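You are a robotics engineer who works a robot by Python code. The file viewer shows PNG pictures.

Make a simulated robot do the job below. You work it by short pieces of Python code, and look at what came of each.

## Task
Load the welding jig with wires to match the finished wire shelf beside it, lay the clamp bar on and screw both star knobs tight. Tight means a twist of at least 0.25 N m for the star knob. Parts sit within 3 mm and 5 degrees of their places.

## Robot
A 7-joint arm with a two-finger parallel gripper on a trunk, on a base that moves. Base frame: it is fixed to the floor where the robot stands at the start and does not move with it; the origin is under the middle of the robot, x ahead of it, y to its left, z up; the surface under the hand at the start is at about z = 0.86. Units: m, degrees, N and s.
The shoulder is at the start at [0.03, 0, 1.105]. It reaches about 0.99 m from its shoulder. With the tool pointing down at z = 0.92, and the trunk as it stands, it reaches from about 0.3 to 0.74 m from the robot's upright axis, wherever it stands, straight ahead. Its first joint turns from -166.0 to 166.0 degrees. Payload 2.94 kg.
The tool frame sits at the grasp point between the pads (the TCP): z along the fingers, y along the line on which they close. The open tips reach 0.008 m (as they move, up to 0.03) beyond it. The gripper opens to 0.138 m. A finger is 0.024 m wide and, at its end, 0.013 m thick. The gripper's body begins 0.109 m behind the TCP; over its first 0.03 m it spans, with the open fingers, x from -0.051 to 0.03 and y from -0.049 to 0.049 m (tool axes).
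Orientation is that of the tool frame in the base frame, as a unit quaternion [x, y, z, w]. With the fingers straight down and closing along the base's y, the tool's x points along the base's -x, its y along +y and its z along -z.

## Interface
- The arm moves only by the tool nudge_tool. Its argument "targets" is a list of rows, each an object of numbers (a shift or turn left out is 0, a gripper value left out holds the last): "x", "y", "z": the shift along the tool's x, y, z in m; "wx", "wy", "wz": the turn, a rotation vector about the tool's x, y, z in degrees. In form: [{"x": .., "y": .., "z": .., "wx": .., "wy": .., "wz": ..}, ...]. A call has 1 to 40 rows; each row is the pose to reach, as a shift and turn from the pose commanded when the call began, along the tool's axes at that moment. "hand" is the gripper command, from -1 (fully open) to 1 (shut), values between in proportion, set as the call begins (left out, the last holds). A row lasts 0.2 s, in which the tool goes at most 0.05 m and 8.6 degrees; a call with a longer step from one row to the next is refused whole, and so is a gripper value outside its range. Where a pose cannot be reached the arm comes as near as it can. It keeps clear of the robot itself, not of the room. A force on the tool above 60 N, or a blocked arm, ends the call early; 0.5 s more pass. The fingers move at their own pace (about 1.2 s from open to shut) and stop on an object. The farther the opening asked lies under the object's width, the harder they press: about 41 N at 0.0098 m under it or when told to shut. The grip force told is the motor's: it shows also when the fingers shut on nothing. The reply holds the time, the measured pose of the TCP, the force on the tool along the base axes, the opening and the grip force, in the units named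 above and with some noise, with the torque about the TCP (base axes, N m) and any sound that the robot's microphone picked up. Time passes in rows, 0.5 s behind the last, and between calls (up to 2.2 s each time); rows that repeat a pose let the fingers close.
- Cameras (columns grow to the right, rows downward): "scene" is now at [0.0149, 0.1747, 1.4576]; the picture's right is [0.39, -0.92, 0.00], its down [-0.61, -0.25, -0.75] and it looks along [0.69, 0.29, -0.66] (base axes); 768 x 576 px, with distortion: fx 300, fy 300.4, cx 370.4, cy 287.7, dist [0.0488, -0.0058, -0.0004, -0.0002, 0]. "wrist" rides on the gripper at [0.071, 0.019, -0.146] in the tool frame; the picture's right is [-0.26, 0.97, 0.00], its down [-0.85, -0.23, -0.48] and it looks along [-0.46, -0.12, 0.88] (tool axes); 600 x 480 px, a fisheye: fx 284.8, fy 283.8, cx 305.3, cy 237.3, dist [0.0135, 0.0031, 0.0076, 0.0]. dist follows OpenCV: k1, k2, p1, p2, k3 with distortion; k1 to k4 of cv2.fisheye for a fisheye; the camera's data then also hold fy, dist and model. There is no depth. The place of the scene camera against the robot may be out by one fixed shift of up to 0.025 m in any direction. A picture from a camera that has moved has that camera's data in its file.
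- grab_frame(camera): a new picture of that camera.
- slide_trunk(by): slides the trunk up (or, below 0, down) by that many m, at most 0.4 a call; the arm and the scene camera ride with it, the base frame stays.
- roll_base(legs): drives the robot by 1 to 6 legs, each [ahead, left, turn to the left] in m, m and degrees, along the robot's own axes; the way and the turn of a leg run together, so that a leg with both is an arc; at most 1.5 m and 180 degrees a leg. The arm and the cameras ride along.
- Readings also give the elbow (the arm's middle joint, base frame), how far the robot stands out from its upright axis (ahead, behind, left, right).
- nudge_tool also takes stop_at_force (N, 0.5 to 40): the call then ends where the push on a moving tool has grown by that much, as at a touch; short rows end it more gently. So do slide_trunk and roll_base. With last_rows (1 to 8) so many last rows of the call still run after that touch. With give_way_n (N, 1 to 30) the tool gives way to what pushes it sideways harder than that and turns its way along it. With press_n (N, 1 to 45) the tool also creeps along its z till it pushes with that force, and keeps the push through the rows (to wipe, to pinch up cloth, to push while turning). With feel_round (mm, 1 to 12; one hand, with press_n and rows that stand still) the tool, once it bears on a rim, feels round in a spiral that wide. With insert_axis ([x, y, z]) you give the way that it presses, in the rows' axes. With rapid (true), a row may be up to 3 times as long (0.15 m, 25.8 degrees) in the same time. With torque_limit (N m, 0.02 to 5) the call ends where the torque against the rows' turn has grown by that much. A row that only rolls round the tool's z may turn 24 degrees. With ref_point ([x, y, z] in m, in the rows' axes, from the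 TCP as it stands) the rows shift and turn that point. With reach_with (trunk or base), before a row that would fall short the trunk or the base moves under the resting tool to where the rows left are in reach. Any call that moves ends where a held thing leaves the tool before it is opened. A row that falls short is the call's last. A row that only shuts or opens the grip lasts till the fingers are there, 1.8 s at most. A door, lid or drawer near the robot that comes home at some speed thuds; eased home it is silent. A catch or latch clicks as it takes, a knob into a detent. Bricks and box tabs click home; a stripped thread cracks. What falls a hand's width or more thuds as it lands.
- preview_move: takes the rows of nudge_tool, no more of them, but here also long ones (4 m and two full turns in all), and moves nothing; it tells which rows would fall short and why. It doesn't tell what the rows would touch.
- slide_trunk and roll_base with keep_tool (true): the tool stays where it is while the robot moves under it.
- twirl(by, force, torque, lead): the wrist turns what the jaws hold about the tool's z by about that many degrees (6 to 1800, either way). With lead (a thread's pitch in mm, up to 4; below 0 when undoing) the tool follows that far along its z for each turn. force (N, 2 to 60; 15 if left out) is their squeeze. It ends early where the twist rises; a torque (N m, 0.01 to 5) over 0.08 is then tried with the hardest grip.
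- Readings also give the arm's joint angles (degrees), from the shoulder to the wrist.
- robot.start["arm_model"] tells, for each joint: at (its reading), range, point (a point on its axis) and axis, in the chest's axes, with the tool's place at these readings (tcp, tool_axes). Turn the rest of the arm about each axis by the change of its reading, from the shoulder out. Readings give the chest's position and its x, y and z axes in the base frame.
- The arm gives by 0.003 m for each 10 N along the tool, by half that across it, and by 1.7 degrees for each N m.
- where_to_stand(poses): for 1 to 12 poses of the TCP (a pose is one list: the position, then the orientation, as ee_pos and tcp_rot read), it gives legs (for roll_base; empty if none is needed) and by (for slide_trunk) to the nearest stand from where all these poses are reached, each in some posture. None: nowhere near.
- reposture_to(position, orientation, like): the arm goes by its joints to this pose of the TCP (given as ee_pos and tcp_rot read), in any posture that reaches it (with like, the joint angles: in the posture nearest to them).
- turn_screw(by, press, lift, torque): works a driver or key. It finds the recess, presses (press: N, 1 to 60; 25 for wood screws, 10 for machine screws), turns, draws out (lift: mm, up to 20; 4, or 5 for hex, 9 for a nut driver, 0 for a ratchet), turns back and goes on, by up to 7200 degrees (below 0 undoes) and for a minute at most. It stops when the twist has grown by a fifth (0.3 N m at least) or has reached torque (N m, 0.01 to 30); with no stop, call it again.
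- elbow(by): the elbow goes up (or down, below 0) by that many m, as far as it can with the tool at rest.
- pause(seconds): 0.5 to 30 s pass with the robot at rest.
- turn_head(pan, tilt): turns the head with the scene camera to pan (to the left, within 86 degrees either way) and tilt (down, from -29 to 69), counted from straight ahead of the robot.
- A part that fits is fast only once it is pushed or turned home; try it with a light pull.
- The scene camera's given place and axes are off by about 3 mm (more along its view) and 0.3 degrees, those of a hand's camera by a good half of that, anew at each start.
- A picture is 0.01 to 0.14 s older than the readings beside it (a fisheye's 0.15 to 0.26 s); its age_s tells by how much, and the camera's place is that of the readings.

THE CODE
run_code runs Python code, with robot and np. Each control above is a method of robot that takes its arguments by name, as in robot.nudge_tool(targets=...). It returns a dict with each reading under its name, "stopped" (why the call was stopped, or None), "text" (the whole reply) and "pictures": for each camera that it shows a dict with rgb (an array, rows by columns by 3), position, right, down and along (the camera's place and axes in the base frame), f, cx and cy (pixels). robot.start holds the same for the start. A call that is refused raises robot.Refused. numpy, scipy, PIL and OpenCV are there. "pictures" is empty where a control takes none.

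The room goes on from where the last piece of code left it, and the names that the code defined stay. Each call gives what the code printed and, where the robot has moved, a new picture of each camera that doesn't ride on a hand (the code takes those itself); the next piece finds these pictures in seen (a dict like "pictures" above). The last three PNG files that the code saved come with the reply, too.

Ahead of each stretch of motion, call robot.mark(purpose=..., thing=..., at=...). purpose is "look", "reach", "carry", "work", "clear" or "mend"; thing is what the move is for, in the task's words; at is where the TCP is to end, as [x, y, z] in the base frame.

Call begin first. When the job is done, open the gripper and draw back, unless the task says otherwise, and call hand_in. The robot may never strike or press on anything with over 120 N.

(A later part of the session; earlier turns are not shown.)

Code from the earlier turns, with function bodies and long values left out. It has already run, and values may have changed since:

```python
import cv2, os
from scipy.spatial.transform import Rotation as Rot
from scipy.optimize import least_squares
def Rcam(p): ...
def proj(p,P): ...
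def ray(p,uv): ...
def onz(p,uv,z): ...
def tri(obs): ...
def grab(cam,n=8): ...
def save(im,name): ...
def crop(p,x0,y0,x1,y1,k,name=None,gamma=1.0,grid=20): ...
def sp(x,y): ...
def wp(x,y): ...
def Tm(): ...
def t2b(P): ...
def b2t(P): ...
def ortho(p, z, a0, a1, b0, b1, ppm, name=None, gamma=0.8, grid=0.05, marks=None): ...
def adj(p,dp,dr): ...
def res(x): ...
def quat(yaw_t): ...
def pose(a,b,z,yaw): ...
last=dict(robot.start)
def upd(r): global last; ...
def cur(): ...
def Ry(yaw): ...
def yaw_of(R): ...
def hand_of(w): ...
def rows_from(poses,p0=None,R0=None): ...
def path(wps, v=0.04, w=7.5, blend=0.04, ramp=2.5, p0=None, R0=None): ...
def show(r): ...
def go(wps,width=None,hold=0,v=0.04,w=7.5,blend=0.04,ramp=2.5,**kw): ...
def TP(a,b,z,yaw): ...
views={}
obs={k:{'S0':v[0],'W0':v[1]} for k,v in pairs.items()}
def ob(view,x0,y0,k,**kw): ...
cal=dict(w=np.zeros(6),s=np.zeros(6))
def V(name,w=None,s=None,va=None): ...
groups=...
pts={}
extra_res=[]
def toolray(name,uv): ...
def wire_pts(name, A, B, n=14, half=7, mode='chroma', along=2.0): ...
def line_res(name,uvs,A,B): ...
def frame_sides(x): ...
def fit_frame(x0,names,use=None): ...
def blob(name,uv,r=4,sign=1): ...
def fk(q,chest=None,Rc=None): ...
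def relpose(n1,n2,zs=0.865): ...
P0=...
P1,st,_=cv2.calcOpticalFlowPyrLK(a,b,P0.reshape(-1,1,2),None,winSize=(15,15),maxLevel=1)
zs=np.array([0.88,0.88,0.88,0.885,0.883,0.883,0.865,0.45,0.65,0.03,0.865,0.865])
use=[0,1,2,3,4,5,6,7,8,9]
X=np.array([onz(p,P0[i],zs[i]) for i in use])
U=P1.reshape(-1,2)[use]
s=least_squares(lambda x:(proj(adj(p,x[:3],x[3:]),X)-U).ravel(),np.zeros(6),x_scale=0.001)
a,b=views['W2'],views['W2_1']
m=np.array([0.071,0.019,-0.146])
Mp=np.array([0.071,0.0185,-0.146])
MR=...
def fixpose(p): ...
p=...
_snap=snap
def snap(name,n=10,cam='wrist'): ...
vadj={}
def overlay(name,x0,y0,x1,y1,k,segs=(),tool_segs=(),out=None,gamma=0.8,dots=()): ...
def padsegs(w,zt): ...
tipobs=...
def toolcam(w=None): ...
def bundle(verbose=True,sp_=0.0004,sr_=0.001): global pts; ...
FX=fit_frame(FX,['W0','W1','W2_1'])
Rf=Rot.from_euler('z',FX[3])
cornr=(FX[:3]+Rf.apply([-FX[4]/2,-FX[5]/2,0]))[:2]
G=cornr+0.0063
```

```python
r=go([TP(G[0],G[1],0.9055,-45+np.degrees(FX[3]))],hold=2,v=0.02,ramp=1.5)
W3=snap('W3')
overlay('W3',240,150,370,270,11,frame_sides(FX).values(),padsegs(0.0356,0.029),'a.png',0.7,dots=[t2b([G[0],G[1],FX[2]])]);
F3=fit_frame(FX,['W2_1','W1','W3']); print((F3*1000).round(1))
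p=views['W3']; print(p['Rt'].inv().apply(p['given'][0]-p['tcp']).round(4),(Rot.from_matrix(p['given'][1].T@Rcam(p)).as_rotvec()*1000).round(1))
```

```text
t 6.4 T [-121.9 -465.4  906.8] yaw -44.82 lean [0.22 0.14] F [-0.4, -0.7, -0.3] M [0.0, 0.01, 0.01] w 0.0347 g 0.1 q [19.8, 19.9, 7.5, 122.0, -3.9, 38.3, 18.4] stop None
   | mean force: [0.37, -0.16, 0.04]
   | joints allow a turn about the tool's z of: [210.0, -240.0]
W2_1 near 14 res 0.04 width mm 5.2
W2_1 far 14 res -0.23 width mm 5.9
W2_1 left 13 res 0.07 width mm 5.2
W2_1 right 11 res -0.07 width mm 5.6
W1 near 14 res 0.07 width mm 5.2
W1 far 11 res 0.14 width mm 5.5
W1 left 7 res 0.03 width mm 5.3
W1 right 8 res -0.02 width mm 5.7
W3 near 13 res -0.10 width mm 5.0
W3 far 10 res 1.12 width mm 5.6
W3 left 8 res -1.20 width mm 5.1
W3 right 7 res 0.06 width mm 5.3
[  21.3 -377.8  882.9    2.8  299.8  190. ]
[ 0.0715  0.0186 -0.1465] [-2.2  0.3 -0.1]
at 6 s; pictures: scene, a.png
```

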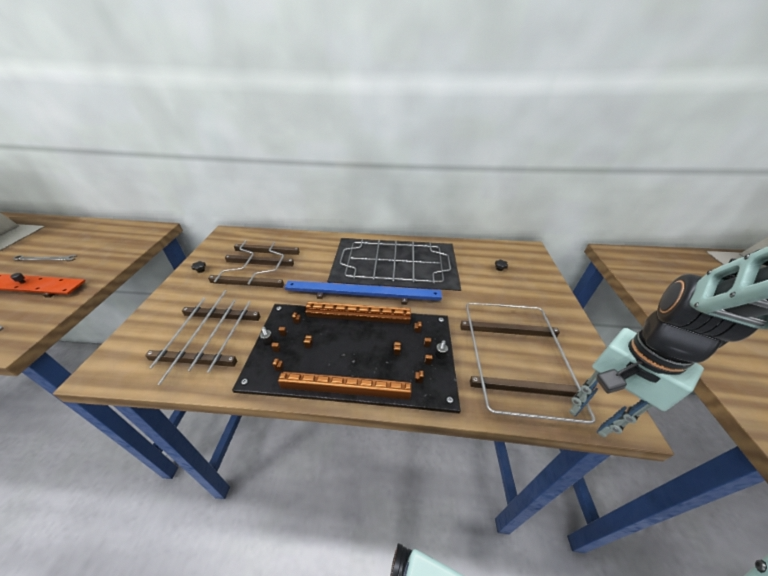

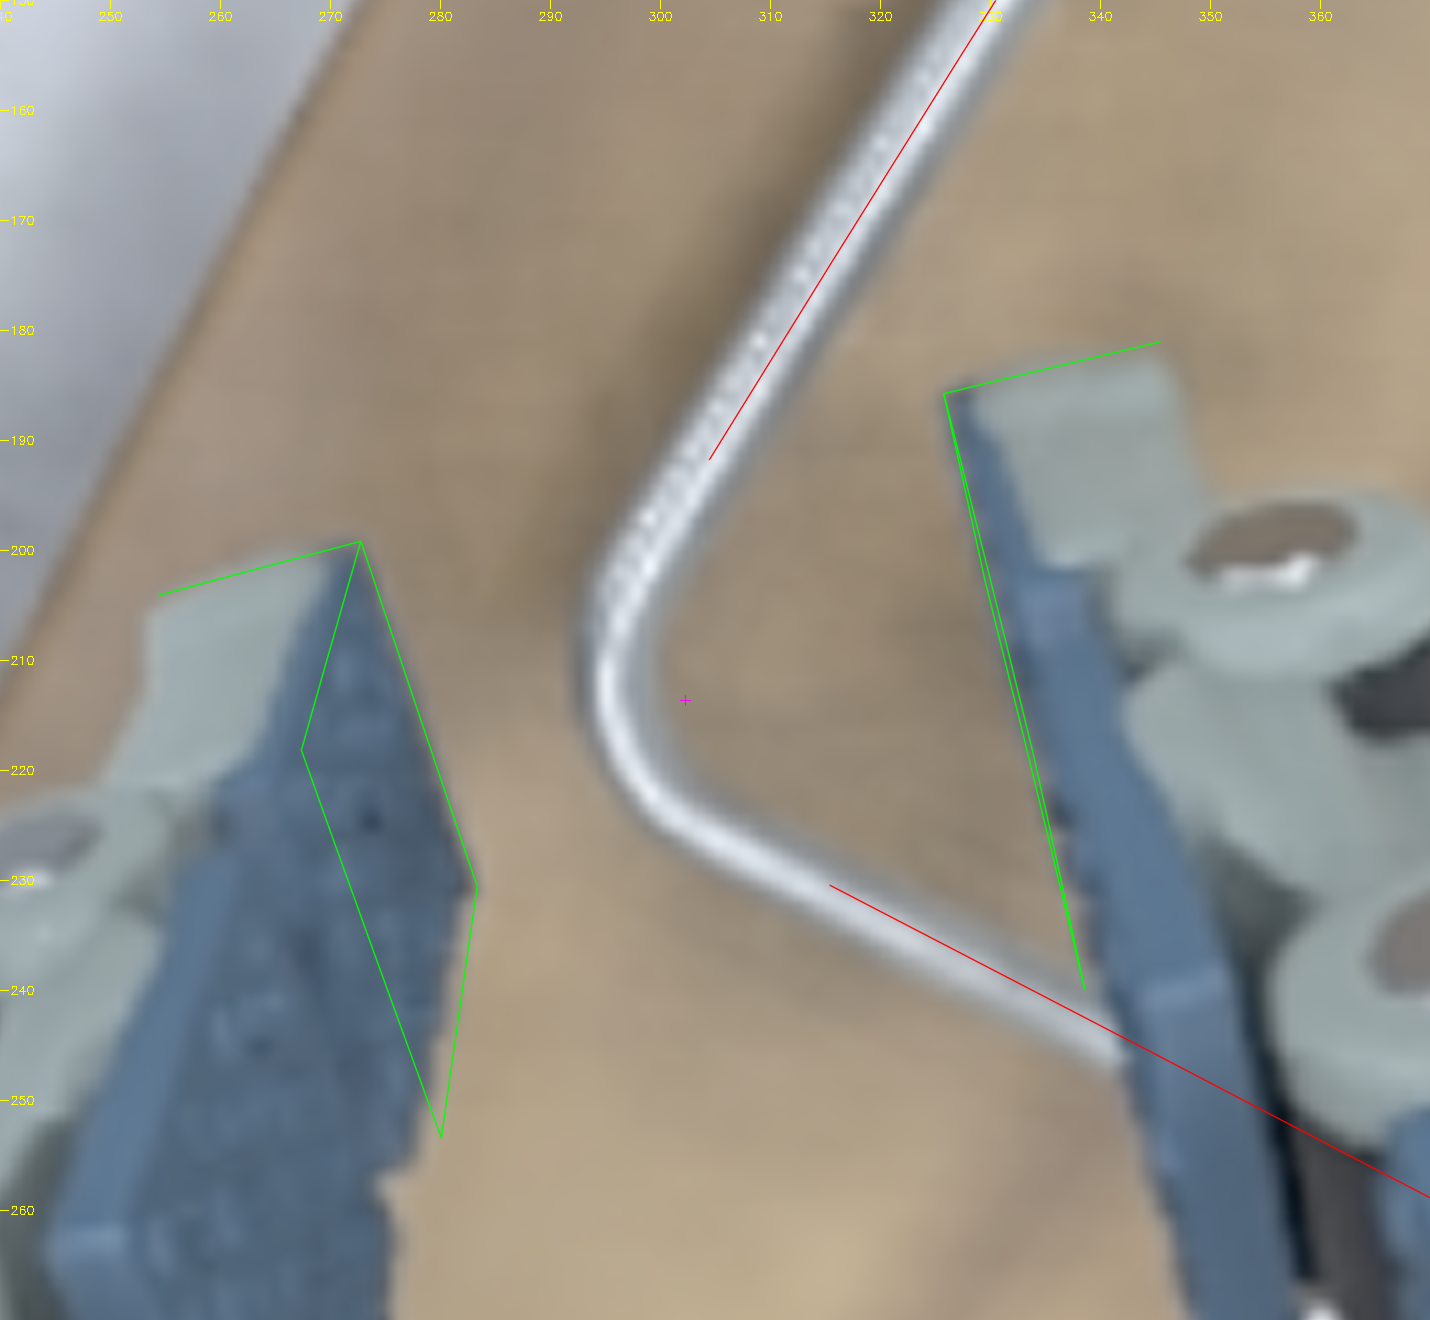

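```python
def comp(c,m,t):
    d=m[1].inv().apply(t[0]-m[0]); return (c[0]+c[1].apply(d), c[1]*(m[1].inv()*t[1]))
R171=Rot.from_euler('z',17.1,degrees=True)
t1=(R171.apply([-0.07,-0.28,1.0])+[0.417,0.389,0],Rot.from_euler('z',17.1-20,degrees=True)*Rot.from_quat([0,1,0,0]))
c=comp((views['W0']['tcp'],Rot.from_quat([0,1,0,0])),(views['W0']['tcp'],views['W0']['Rt']),t1)
c=comp(c,(views['W1']['tcp'],views['W1']['Rt']),TP(-0.1292318+0.0061,-0.474064+0.0061,0.945,-45))
cmd=comp(c,(views['W2_1']['tcp'],views['W2_1']['Rt']),TP(G[0],G[1],0.9055,-45+np.degrees(FX[3])))
def errs():
    p,R=cur(); return ((p-cmd[0])@Tm()*1000).round(1),((R*cmd[1].inv()).as_rotvec(degrees=True)@Tm()).round(2)
print(errs())
def send(ps,width=None,**kw):
    global cmd
    if width is not None: kw['hand']=hand_of(width)
    r=upd(robot.nudge_tool(targets=rows_from(ps,*cmd),**kw))
    cmd=cur() if (r.get('stopped') or 'press_n' in kw or 'give_way_n' in kw) else (np.array(ps[-1][0]),ps[-1][1])
    show(r); print('   err',*errs()); return r
def go(wps,width=None,hold=0,v=0.04,w=7.5,blend=0.04,ramp=2.5,**kw):
    ps=path(wps,v,w,blend,ramp,*cmd); return send(ps+[ps[-1]]*hold,width,**kw)
def rel(da=0,db=0,dz=0,dyaw=0,base=None):
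    p,R=cmd if base is None else base
    return (p+Tm()@np.array([da,db,dz]),Rot.from_euler('z',dyaw,degrees=True)*R)
t=rel(-0.0002,-0.002,-0.0015)
r=send([t]*2,hand=hand_of(0.024))
r=send([t]*4,hand=1.0)
W4=snap('W4')
overlay('W4',240,150,370,270,11,frame_sides(FX).values(),padsegs(last['gripper_width'],0.0295),'a.png',0.7);
```

```text
(array([0.5, 0.4, 0.3]), array([ 0.24, -0.08, -0.09]))
t 7.0 T [-120.9 -467.7  905.5] yaw -44.82 lean [0.22 0.14] F [-0.7, -0.1, 0.4] M [0.02, -0.01, 0.0] w 0.0241 g 0.0 q [20.0, 20.3, 7.4, 121.7, -3.9, 38.2, 18.1] stop None
   | joints allow a turn about the tool's z of: [210.0, -240.0]
   err [1.8 0.1 0.5] [ 0.24 -0.08 -0.09]
t 8.4 T [-120.9 -467.8  905.3] yaw -45.04 lean [0.22 0.14] F [-1.2, -0.7, -0.5] M [0.01, 0.02, -0.07] w 0.0132 g 40.9 q [20.0, 20.3, 7.3, 121.7, -3.9, 38.1, 18.3] stop None
   | mean force: [-0.11, -0.4, 0.03]
   | joints allow a turn about the tool's z of: [210.0, -240.0]
   err [1.8 0.  0.3] [ 0.24 -0.08 -0.32]
at 8 s; pictures: scene, a.png
```

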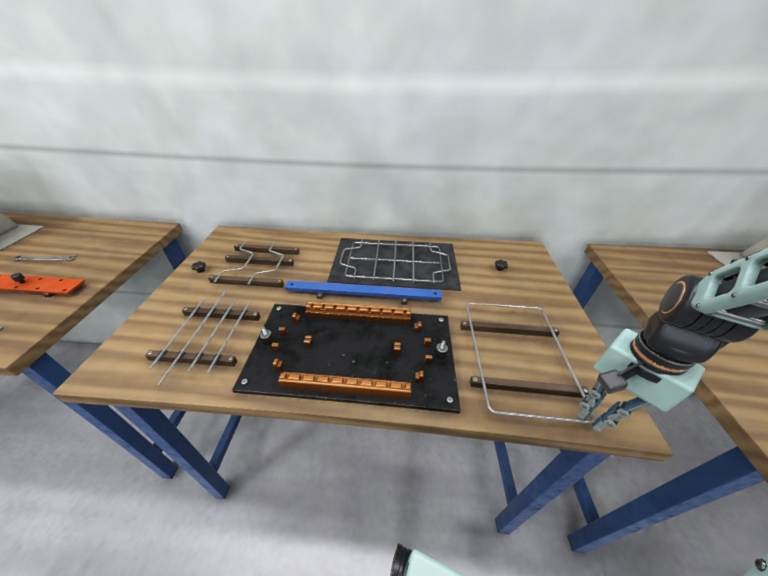

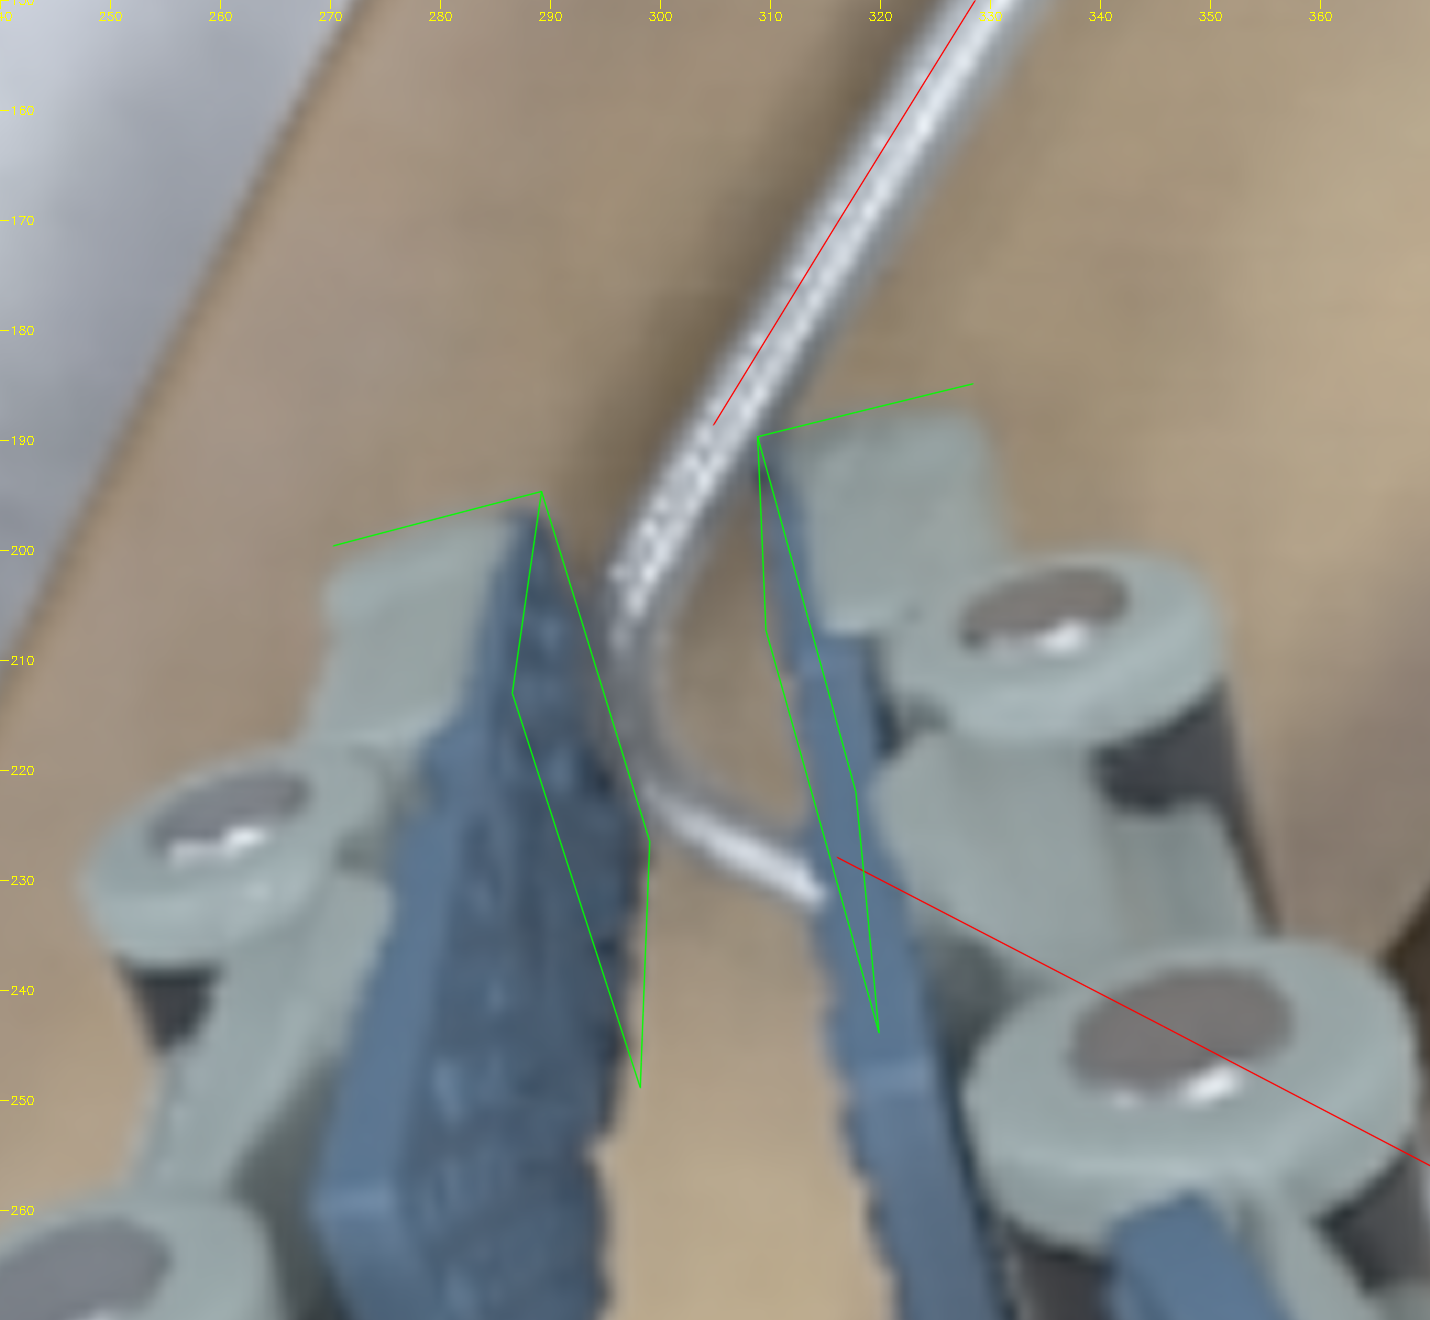

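```python
def Vgiven(nm):
    p=dict(views[nm]); p['position']=p['given'][0]; p['right'],p['down'],p['along']=p['given'][1]
    return adj(p,p['Rt'].apply(cal['w'][:3]),p['Rt'].apply(cal['w'][3:]))
for nm in ('W2_1','W3','W4'):
    p=views[nm]; print(nm,p['Rt'].inv().apply(p['given'][0]-p['tcp']).round(4),(Rot.from_matrix(p['given'][1].T@Rcam(p)).as_rotvec()*1000).round(1))
    for k,r_ in (('fs1',7),('fs3',5),('fs4',5)):
        u=proj(V(nm),pts[k]); 
        if 8<u[0]<592 and 8<u[1]<470:
            b=np.array(blob(nm,u,r_)); print('  ',k,b.round(1),'tcp',(u-b).round(1),'given',(proj(Vgiven(nm),pts[k])-b).round(1))
robot.mark(purpose='carry',thing='wire frame',at=list(t2b([0.089,-0.144,0.925])))
r=go([rel(dz=0.045)],hold=3,v=0.015,ramp=2)
W5=snap('W5'); S5=snap('S5',4,'scene')
crop(W5,0,0,600,480,2.5,'a.png',0.8,50)
crop(S5,440,270,720,450,5,'b.png',0.8);
```

```text
W2_1 [ 0.0735  0.0178 -0.1465] [ 1.2 -1.3  0.4]
   fs1 [499.7  35.6] tcp [ 0.  -0.2] given [0.1 2.6]
   fs3 [588.4 150.1] tcp [0. 0.] given [-0.8  1.9]
   fs4 [471.  303.6] tcp [-0.2  0. ] given [-0.7  0.9]
W3 [ 0.0715  0.0186 -0.1465] [-2.2  0.3 -0.1]
   fs1 [529.2  32.1] tcp [-0.8  0.7] given [-0.6  1.2]
   fs4 [481.2 330.5] tcp [-1.  -1.1] given [-1.  -1.3]
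W4 [ 0.0709  0.0189 -0.1452] [-3.3 -0.8  0.4]
   fs1 [532.   28.3] tcp [-2.3 -0.2] given [-1.1 -0.9]
   fs4 [484.4 329.4] tcp [-1.9 -1.4] given [-1.6 -1.2]
t 10.3 T [-123.3 -468.   950.8] yaw -44.82 lean [0.06 0.1 ] F [0.0, -0.2, -0.6] M [-0.05, 0.04, -0.01] w 0.0132 g 40.8 q [20.5, 14.8, 7.7, 119.9, -2.7, 45.5, 17.0] stop None
   | mean force: [-0.11, -0.37, -0.79]
   | joints allow a turn about the tool's z of: [210.0, -240.0]
   err [-0.7 -0.2  0.8] [ 0.2   0.08 -0.09]
at 10 s; pictures: scene, a.png, b.png
```

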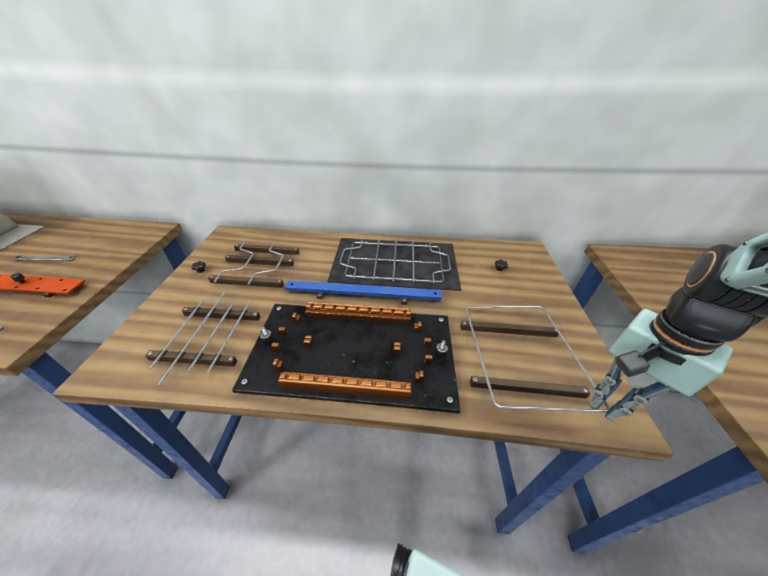

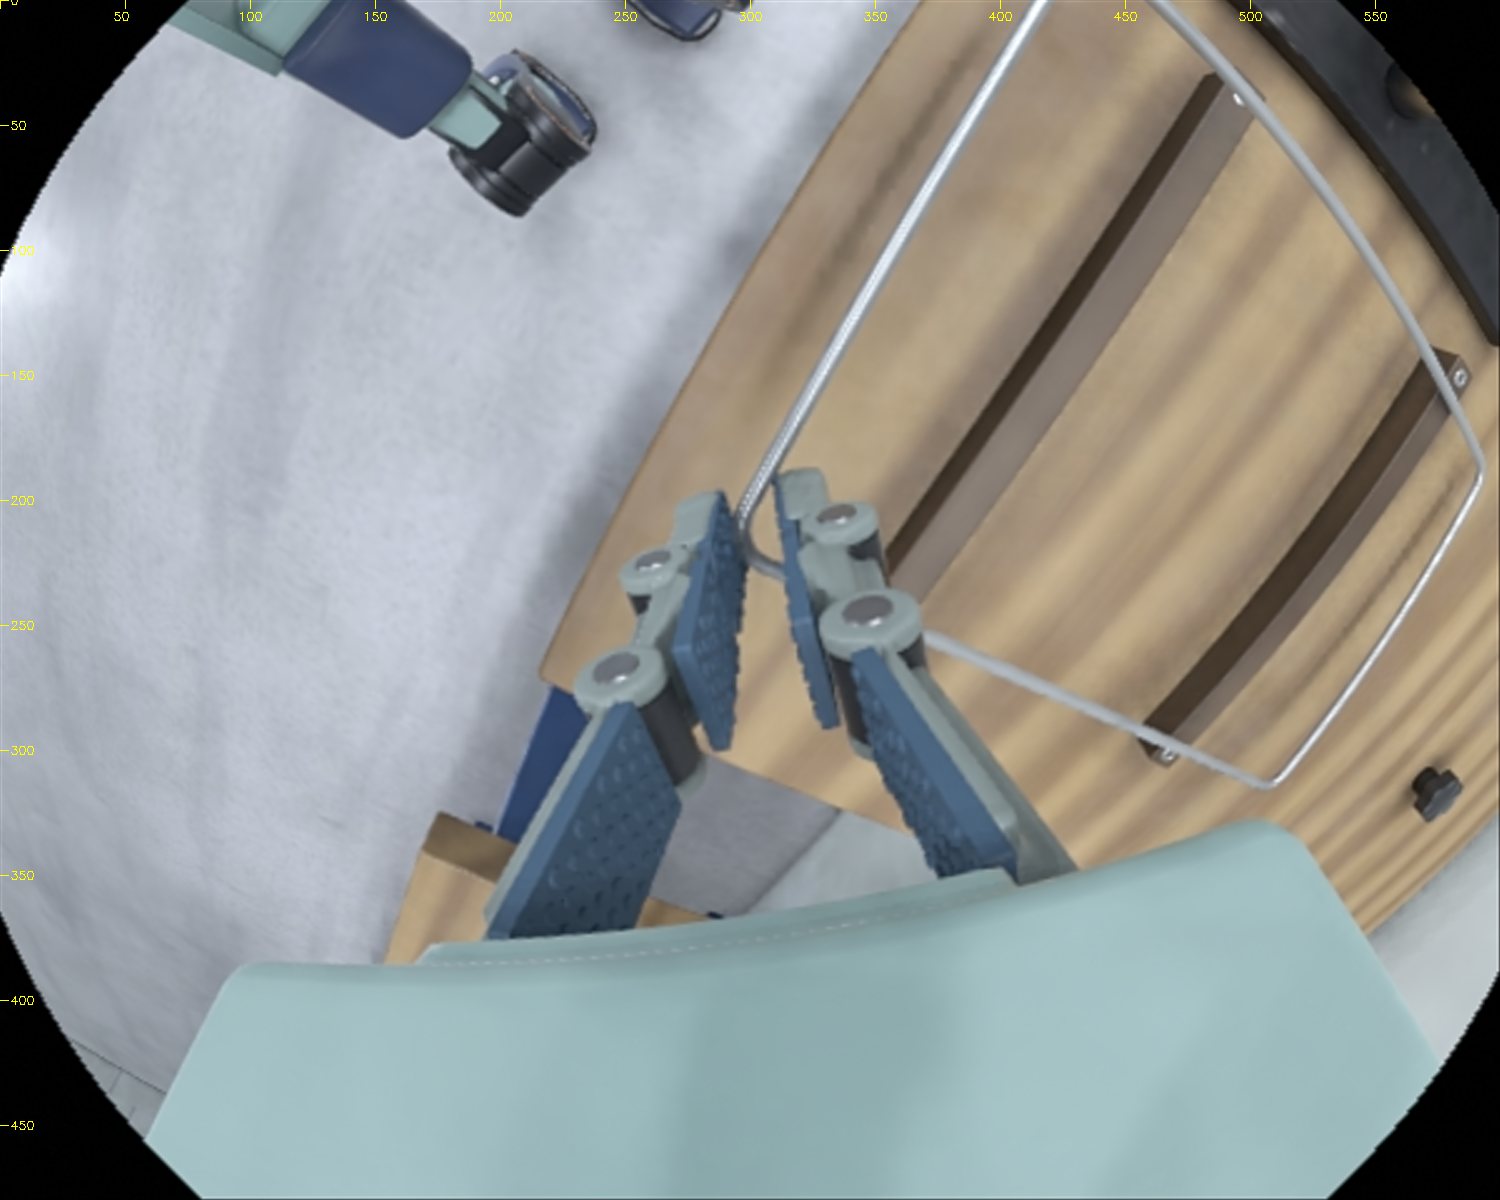

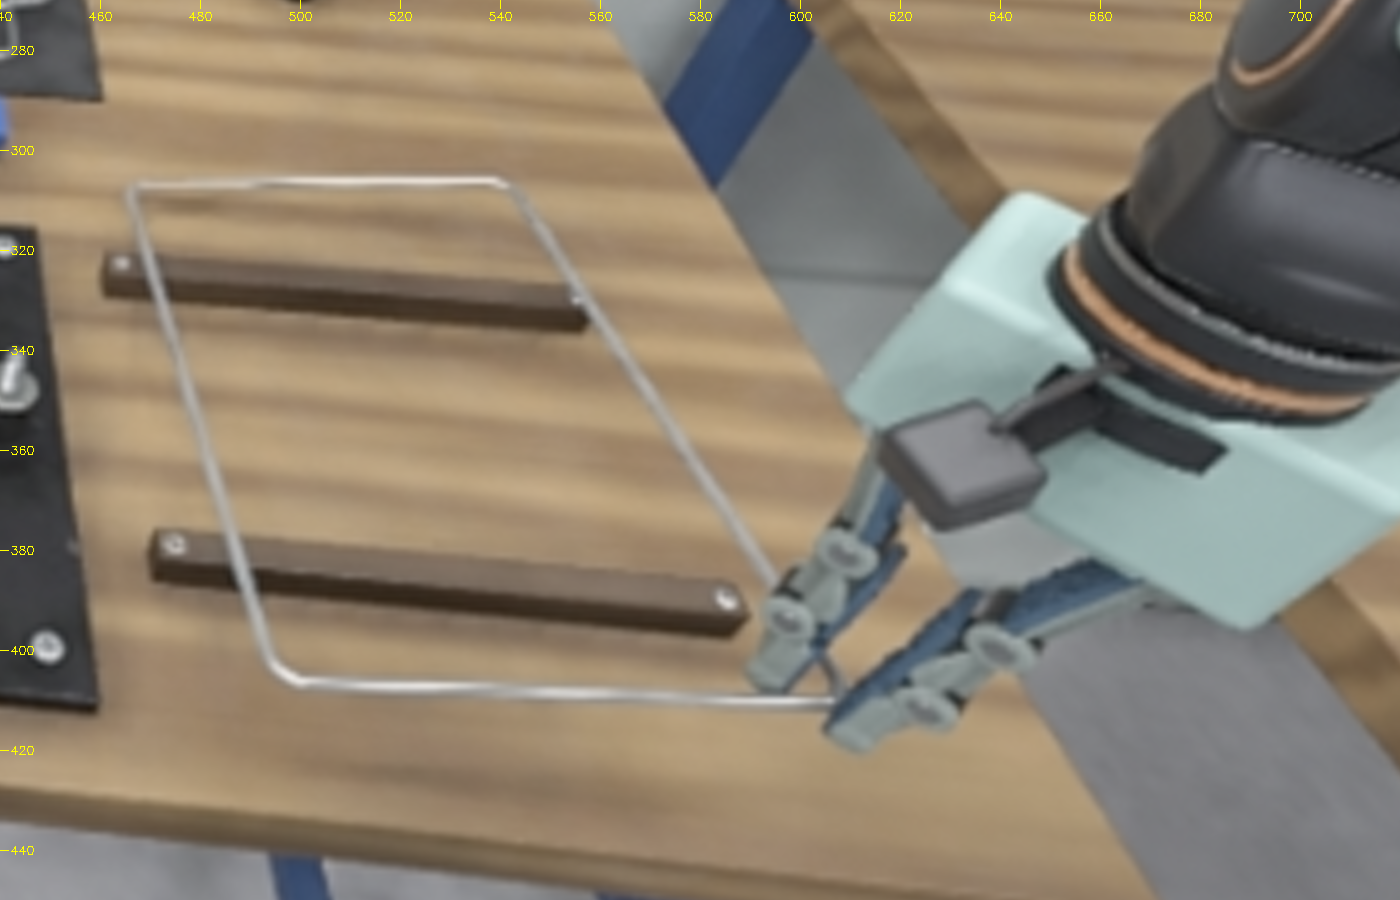

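```python
def frame_sides6(x,L=0.3,W=0.19,m=0.02):
    R=Rot.from_rotvec(x[3:6]).as_matrix(); c=np.array(x[:3]); f=lambda a,b:t2b(c+R@np.array([a,b,0]))
    return dict(near=(f(-L/2,-W/2+m),f(-L/2,W/2-m)),far=(f(L/2,-W/2+m),f(L/2,W/2-m)),left=(f(-L/2+m,W/2),f(L/2-m,W/2)),right=(f(-L/2+m,-W/2),f(L/2-m,-W/2)))
def fit6(x0,names,manual=None,its=2,mode='chroma'):
    x=np.array(x0,float)
    if manual:
        f=lambda x:np.concatenate([line_res(v,np.array(uv),*frame_sides6(x)[k]) for (v,k),uv in manual.items()])
        s=least_squares(f,x,x_scale=0.001); x=s.x; print('manual',(x*1000).round(1),np.abs(s.fun).max().round(2))
    for it in range(its):
        M={(v,k):wire_pts(v,*s,n=20,half=8 if v[0]=='W' else 5,mode=mode) for v in names for k,s in frame_sides6(x).items()}
        M={k:m for k,m in M.items() if len(m)>2}
        f=lambda x:np.concatenate([line_res(v,np.array([q[0] for q in m]),*frame_sides6(x)[k]) for (v,k),m in M.items()])
        s=least_squares(f,x,loss='cauchy',f_scale=0.3,x_scale=0.001); x=s.x
    if its: print({k:(len(m),round(float(np.median(line_res(k[0],np.array([q[0] for q in m]),*frame_sides6(x)[k[1]]))),2)) for k,m in M.items()})
    R=Rot.from_rotvec(x[3:6])
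    print('centre',(x[:3]*1000).round(1),'rot deg',np.degrees(x[3:6]).round(2))
    print('corners',[((x[:3]+R.apply([a*0.15,b*0.095,0]))*1000).round(1).tolist() for a,b in ((-1,-1),(-1,1),(1,1),(1,-1))])
    return x
man={('W5','near'):np.array([[1040,5],[800,410]])/2.5,('W5','left'):np.array([[1180,20],[1440,380]])/2.5,('W5','far'):np.array([[1470,505],[1295,755]])/2.5,('W5','right'):np.array([[950,645],[1230,770]])/2.5}
F5=fit6([0.021,-0.378,0.90,-0.07,0.1,0],['W5','S5'],man)
p,R=cur(); Rf=Rot.from_rotvec(F5[3:])
for nm,q in dict(apex=[-0.15+0.0035,-0.095+0.0035,0],e1=[-0.15,-0.095+0.0195,0],e2=[-0.15+0.0195,-0.095,0]).items(): print(nm,(R.inv().apply(t2b(F5[:3]+Rf.apply(q))-p)*1000).round(1))
overlay('W5',240,150,370,270,11,frame_sides6(F5).values(),padsegs(last['gripper_width'],0.0275),'a.png',0.7);
```

```text
manual [  16.3 -378.   903.8  -72.4  126.8   23.7] 0.58
{('W5', 'near'): (17, 0.05), ('W5', 'far'): (20, 0.06), ('W5', 'left'): (16, -0.01), ('W5', 'right'): (15, -0.09), ('S5', 'near'): (18, -0.28), ('S5', 'far'): (15, -0.14), ('S5', 'left'): (16, 0.15), ('S5', 'right'): (14, 0.14)}
centre [  16.1 -377.7  904.4] rot deg [-4.86  7.25  1.49]
corners [[-129.7, -475.4, 931.3], [-135.6, -286.1, 915.6], [161.9, -279.9, 877.4], [167.8, -469.2, 893.2]]
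apex [-0.6 -4.8 20.2]
e1 [13.4  3.7 21.1]
e2 [-14.1   4.2  22. ]
at 10 s; pictures: a.png
```

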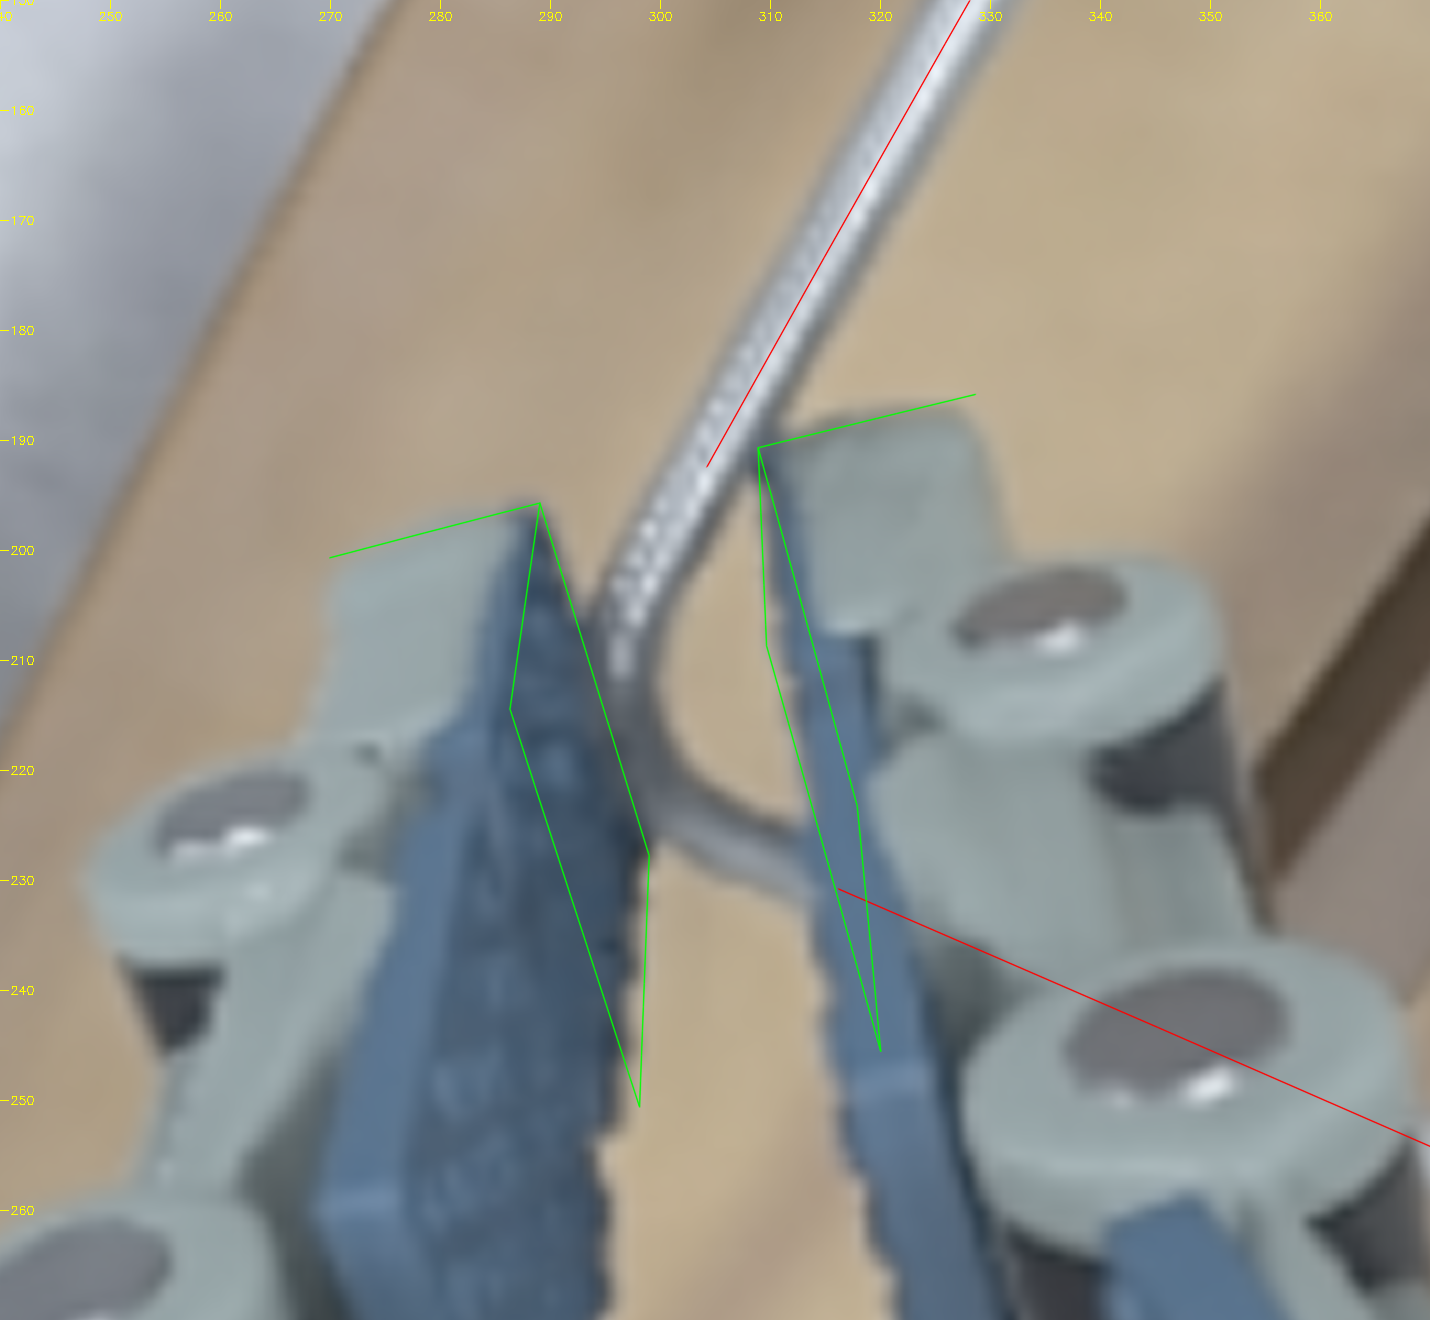

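```python
robot.mark(purpose='mend',thing='wire frame',at=list(t2b([-0.129,-0.378,0.93])))
r=go([rel(dz=-0.0445)],hold=0,v=0.015,ramp=2)
r=send([cmd]*2,hand=hand_of(0.034))
r=go([rel(dz=0.022),TP(-0.129,-0.378,0.932,-90)],hold=3,v=0.03,blend=0.02,ramp=1.5)
W6=snap('W6'); S6=snap('S6',4,'scene')
F6=fit6([0.021,-0.377,0.883,0,0,0.01],['W6','S6'],its=3)
overlay('W6',0,0,600,480,2.5,frame_sides6(F6).values(),padsegs(last['gripper_width'],0.029),'a.png',0.8);
```

```text
t 11.9 T [-123.2 -467.6  905.1] yaw -44.60 lean [0.16 0.04] F [-0.3, -0.3, -0.7] M [0.12, 0.05, -0.11] w 0.0132 g 40.7 q [21.5, 20.0, 9.0, 122.1, -4.7, 38.0, 18.8] stop None
   | joints allow a turn about the tool's z of: [210.0, -240.0]
   err [-0.5  0.3 -0.4] [ 0.14 -0.02  0.13]
t 12.6 T [-123.4 -466.9  905.2] yaw -44.60 lean [0.16 0.04] F [-1.2, -0.7, -0.1] M [0.01, 0.01, 0.03] w 0.0337 g 0.2 q [21.5, 19.9, 9.0, 122.3, -4.7, 37.9, 18.7] stop None
   | mean force: [0.0, 0.13, 0.44]
   | joints allow a turn about the tool's z of: [210.0, -240.0]
   err [-0.8  1.  -0.3] [ 0.14 -0.02  0.13]
t 15.1 T [-129.  -378.2  930.9] yaw -89.86 lean [-0.18 -0.14] F [-0.4, -0.9, 0.5] M [0.06, -0.02, -0.02] w 0.0337 g 0.3 q [5.4, 11.6, 4.3, 128.6, -1.7, 39.8, 73.3] stop None
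   | mean force: [-0.13, 0.1, 0.13]
   | joints allow a turn about the tool's z of: [110.0, -300.0]
   err [ 0.  -0.2 -1.1] [-0.14  0.18  0.14]
{('W6', 'near'): (20, 0.05), ('W6', 'left'): (16, -0.1), ('W6', 'right'): (15, 0.03), ('S6', 'near'): (14, -0.72), ('S6', 'far'): (20, -0.11), ('S6', 'left'): (18, 0.2), ('S6', 'right'): (4, 0.31)}
centre [  17.8 -373.1  883.7] rot deg [0.56 0.22 2.07]
corners [[-128.7, -473.4, 883.3], [-135.5, -283.6, 885.2], [164.3, -272.7, 884.1], [171.1, -462.6, 882.2]]
at 15 s; pictures: scene, a.png
```

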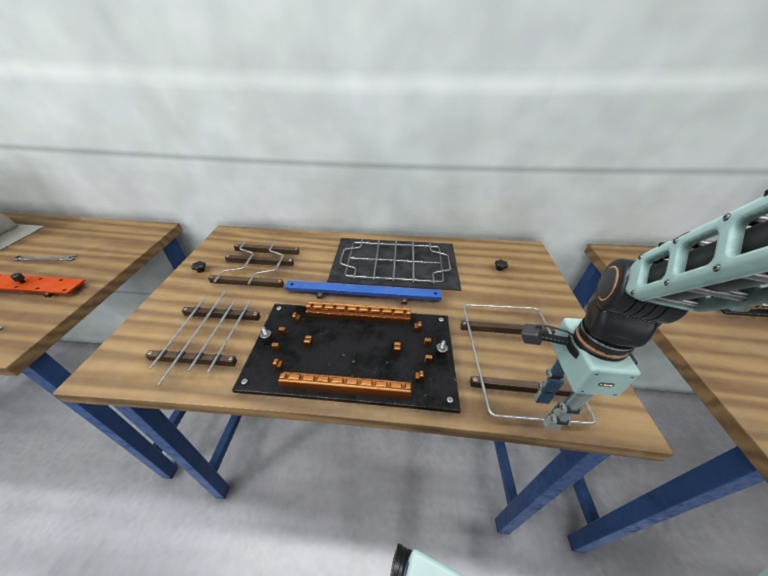

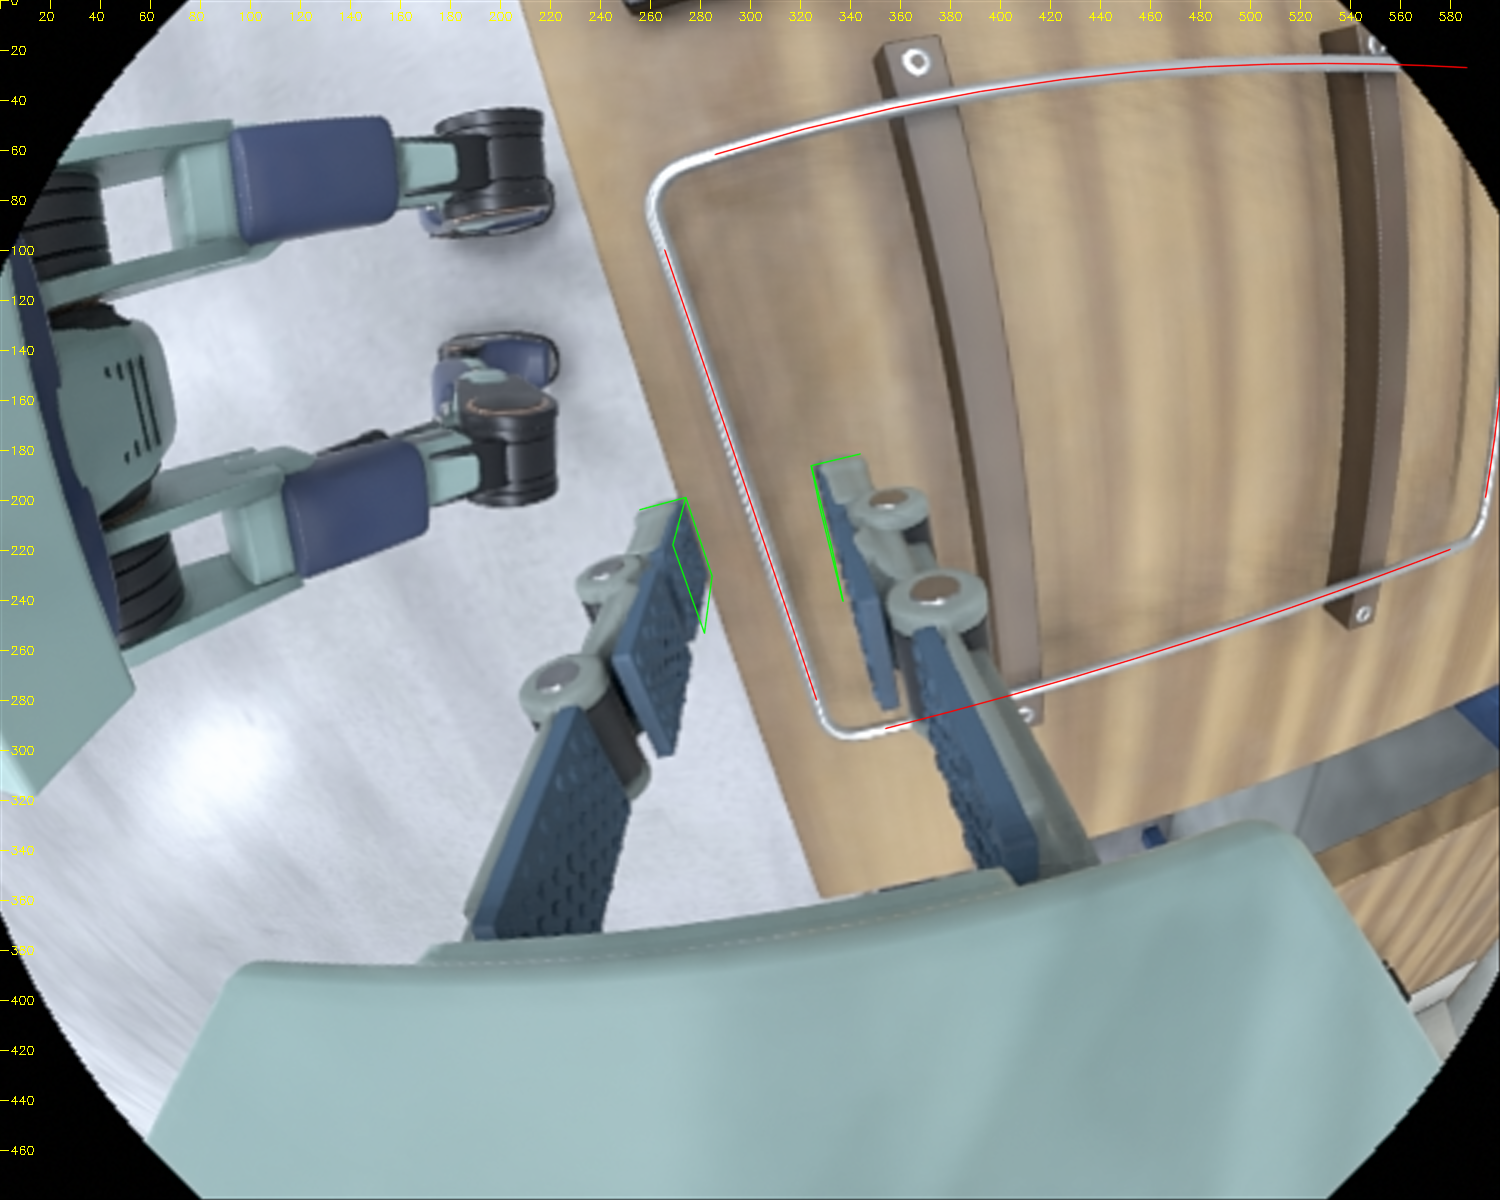

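```python
for k,r_ in (('fs1',8),('fs4',5)):
    obs[k]['W6']=blob('W6',proj(V('W6'),pts[k]),r_)
obs['fs2']['W6']=(1026/2.5,714/2.5)
for nm in ('W3','W4'):
    for k,r_ in (('fs1',7),('fs4',5)): obs[k][nm]=blob(nm,proj(V(nm),pts[k]),r_)
bundle(['fs1','fs2','fs4','wR','wL','cFR','ledFR','pR1'])
F6=fit6(F6,['W6','S6'])
Rf=Rot.from_rotvec(F6[3:]); g=F6[:3]+Rf.apply([-0.15,0,0]); print(g)
robot.mark(purpose='reach',thing='wire frame',at=list(t2b([g[0],g[1],0.899])))
r=go([TP(g[0],g[1],0.899,-90+np.degrees(F6[5]))],width=0.022,hold=1,v=0.02,ramp=1.5)
r=send([cmd]*4,hand=1.0)
W7=snap('W7')
overlay('W7',240,150,370,270,11,frame_sides6(F6).values(),padsegs(last['gripper_width'],0.027),'a.png',0.7);
Gp=cmd
robot.mark(purpose='carry',thing='wire frame',at=list(t2b([0,-0.15,0.915])))
r=go([rel(dz=0.04)],hold=3,v=0.015,ramp=2)
W8=snap('W8'); S8=snap('S8',4,'scene')
crop(W8,0,0,600,480,2.5,'b.png',0.8,50);
```

```text
cost 38.5 w [-1.31  0.64  1.7  -3.58 -1.23 -3.89] sd [0.58 0.43 1.18 1.73 1.87 2.79] s [-7.5  8.2  4.3  1.  -0.3  3. ] tips [[-0.2, -0.2], [-0.1, -0.4], [0.2, 0.1]]
S0 n 28 rms 0.18 [-0.    0.   -0.01  0.1  -0.   -0.06] [('VRf', [-0.1, 1.0])]
W0 n 38 rms 0.18 [ 0.39  0.01  0.08 -0.02 -1.93  1.14] []
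W1 n 30 rms 0.11 [ 0.47  0.36 -0.58 -0.1   1.15  1.68] []
W2_1 n 3 rms 0.13 [-0.16  0.31  0.5   0.59 -0.23  0.33] []
W3 n 2 rms 0.26 [ 0.3   0.21 -0.3   0.4   0.41 -0.19] []
W4 n 2 rms 0.14 [-0.37 -0.11 -0.61 -0.18  1.26 -0.04] []
W6 n 3 rms 0.16 [-0.16 -0.53  0.31 -0.72 -0.33 -0.8 ] []
fs1 [ -58.9 -270.1  879.7] [0.6 0.6 1.4]
fs2 [ -57.3 -485.4  879.8] [0.7 0.8 1.5]
fs4 [ 101.9 -485.7  879.9] [1.  0.8 1.5]
wR [   0.8 -203.1  901.3] [1.1 0.8 2.3]
wL [ -0.5 206.7 901.3] [1.9 2.3 2.3]
cFR [-126.8 -232.5  872.2] [0.7 0.7 2.2]
ledFR [ -88.  -134.9  894.3] [0.9 1.  2.5]
pR1 [ -23.1 -173.5  896.2] [0.9 0.8 2.2]
{('W6', 'near'): (20, -0.01), ('W6', 'left'): (16, 0.03), ('W6', 'right'): (16, -0.04), ('S6', 'near'): (14, -0.01), ('S6', 'far'): (20, 0.08), ('S6', 'left'): (18, -0.03), ('S6', 'right'): (4, 0.02)}
centre [  17.4 -374.1  883.1] rot deg [0.32 0.02 2.05]
corners [[-129.1, -474.4, 882.6], [-135.9, -284.6, 883.7], [163.9, -273.8, 883.6], [170.7, -463.7, 882.6]]
[-0.13252574 -0.37950629  0.88315733]
t 16.4 T [-133.3 -378.9  896.9] yaw -87.98 lean [-0.25 -0.05] F [-0.8, 0.6, 0.2] M [-0.01, 0.02, 0.04] w 0.0218 g 0.0 q [5.5, 15.7, 4.1, 130.6, -2.4, 33.9, 71.7] stop None
   | joints allow a turn about the tool's z of: [160.0, -300.0]
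   err [-0.8  0.6 -2.1] [-0.05  0.25 -0.03]
t 17.8 T [-133.  -380.4  898.8] yaw -88.04 lean [-0.02 -0.16] F [-0.3, -0.1, 0.1] M [0.04, 0.02, 0.01] w 0.0043 g 39.3 q [5.7, 15.5, 4.2, 130.9, -2.1, 33.7, 71.5] stop None
   | mean force: [-0.17, 0.11, 0.09]
   | joints allow a turn about the tool's z of: [160.0, -300.0]
   err [-0.5 -0.9 -0.2] [-0.16  0.02 -0.09]
t 19.5 T [-132.6 -381.   939.1] yaw -88.04 lean [0. 0.] F [-0.2, -0.1, -1.5] M [0.04, 0.06, 0.03] w 0.0043 g 38.6 q [6.0, 10.1, 4.2, 128.9, -1.2, 41.0, 70.3] stop None
   | mean force: [0.03, 0.16, -0.55]
   | joints allow a turn about the tool's z of: [110.0, -300.0]
   err [-0.1 -1.5  0.1] [-0.   -0.   -0.09]
at 20 s; pictures: scene, a.png, b.png
```

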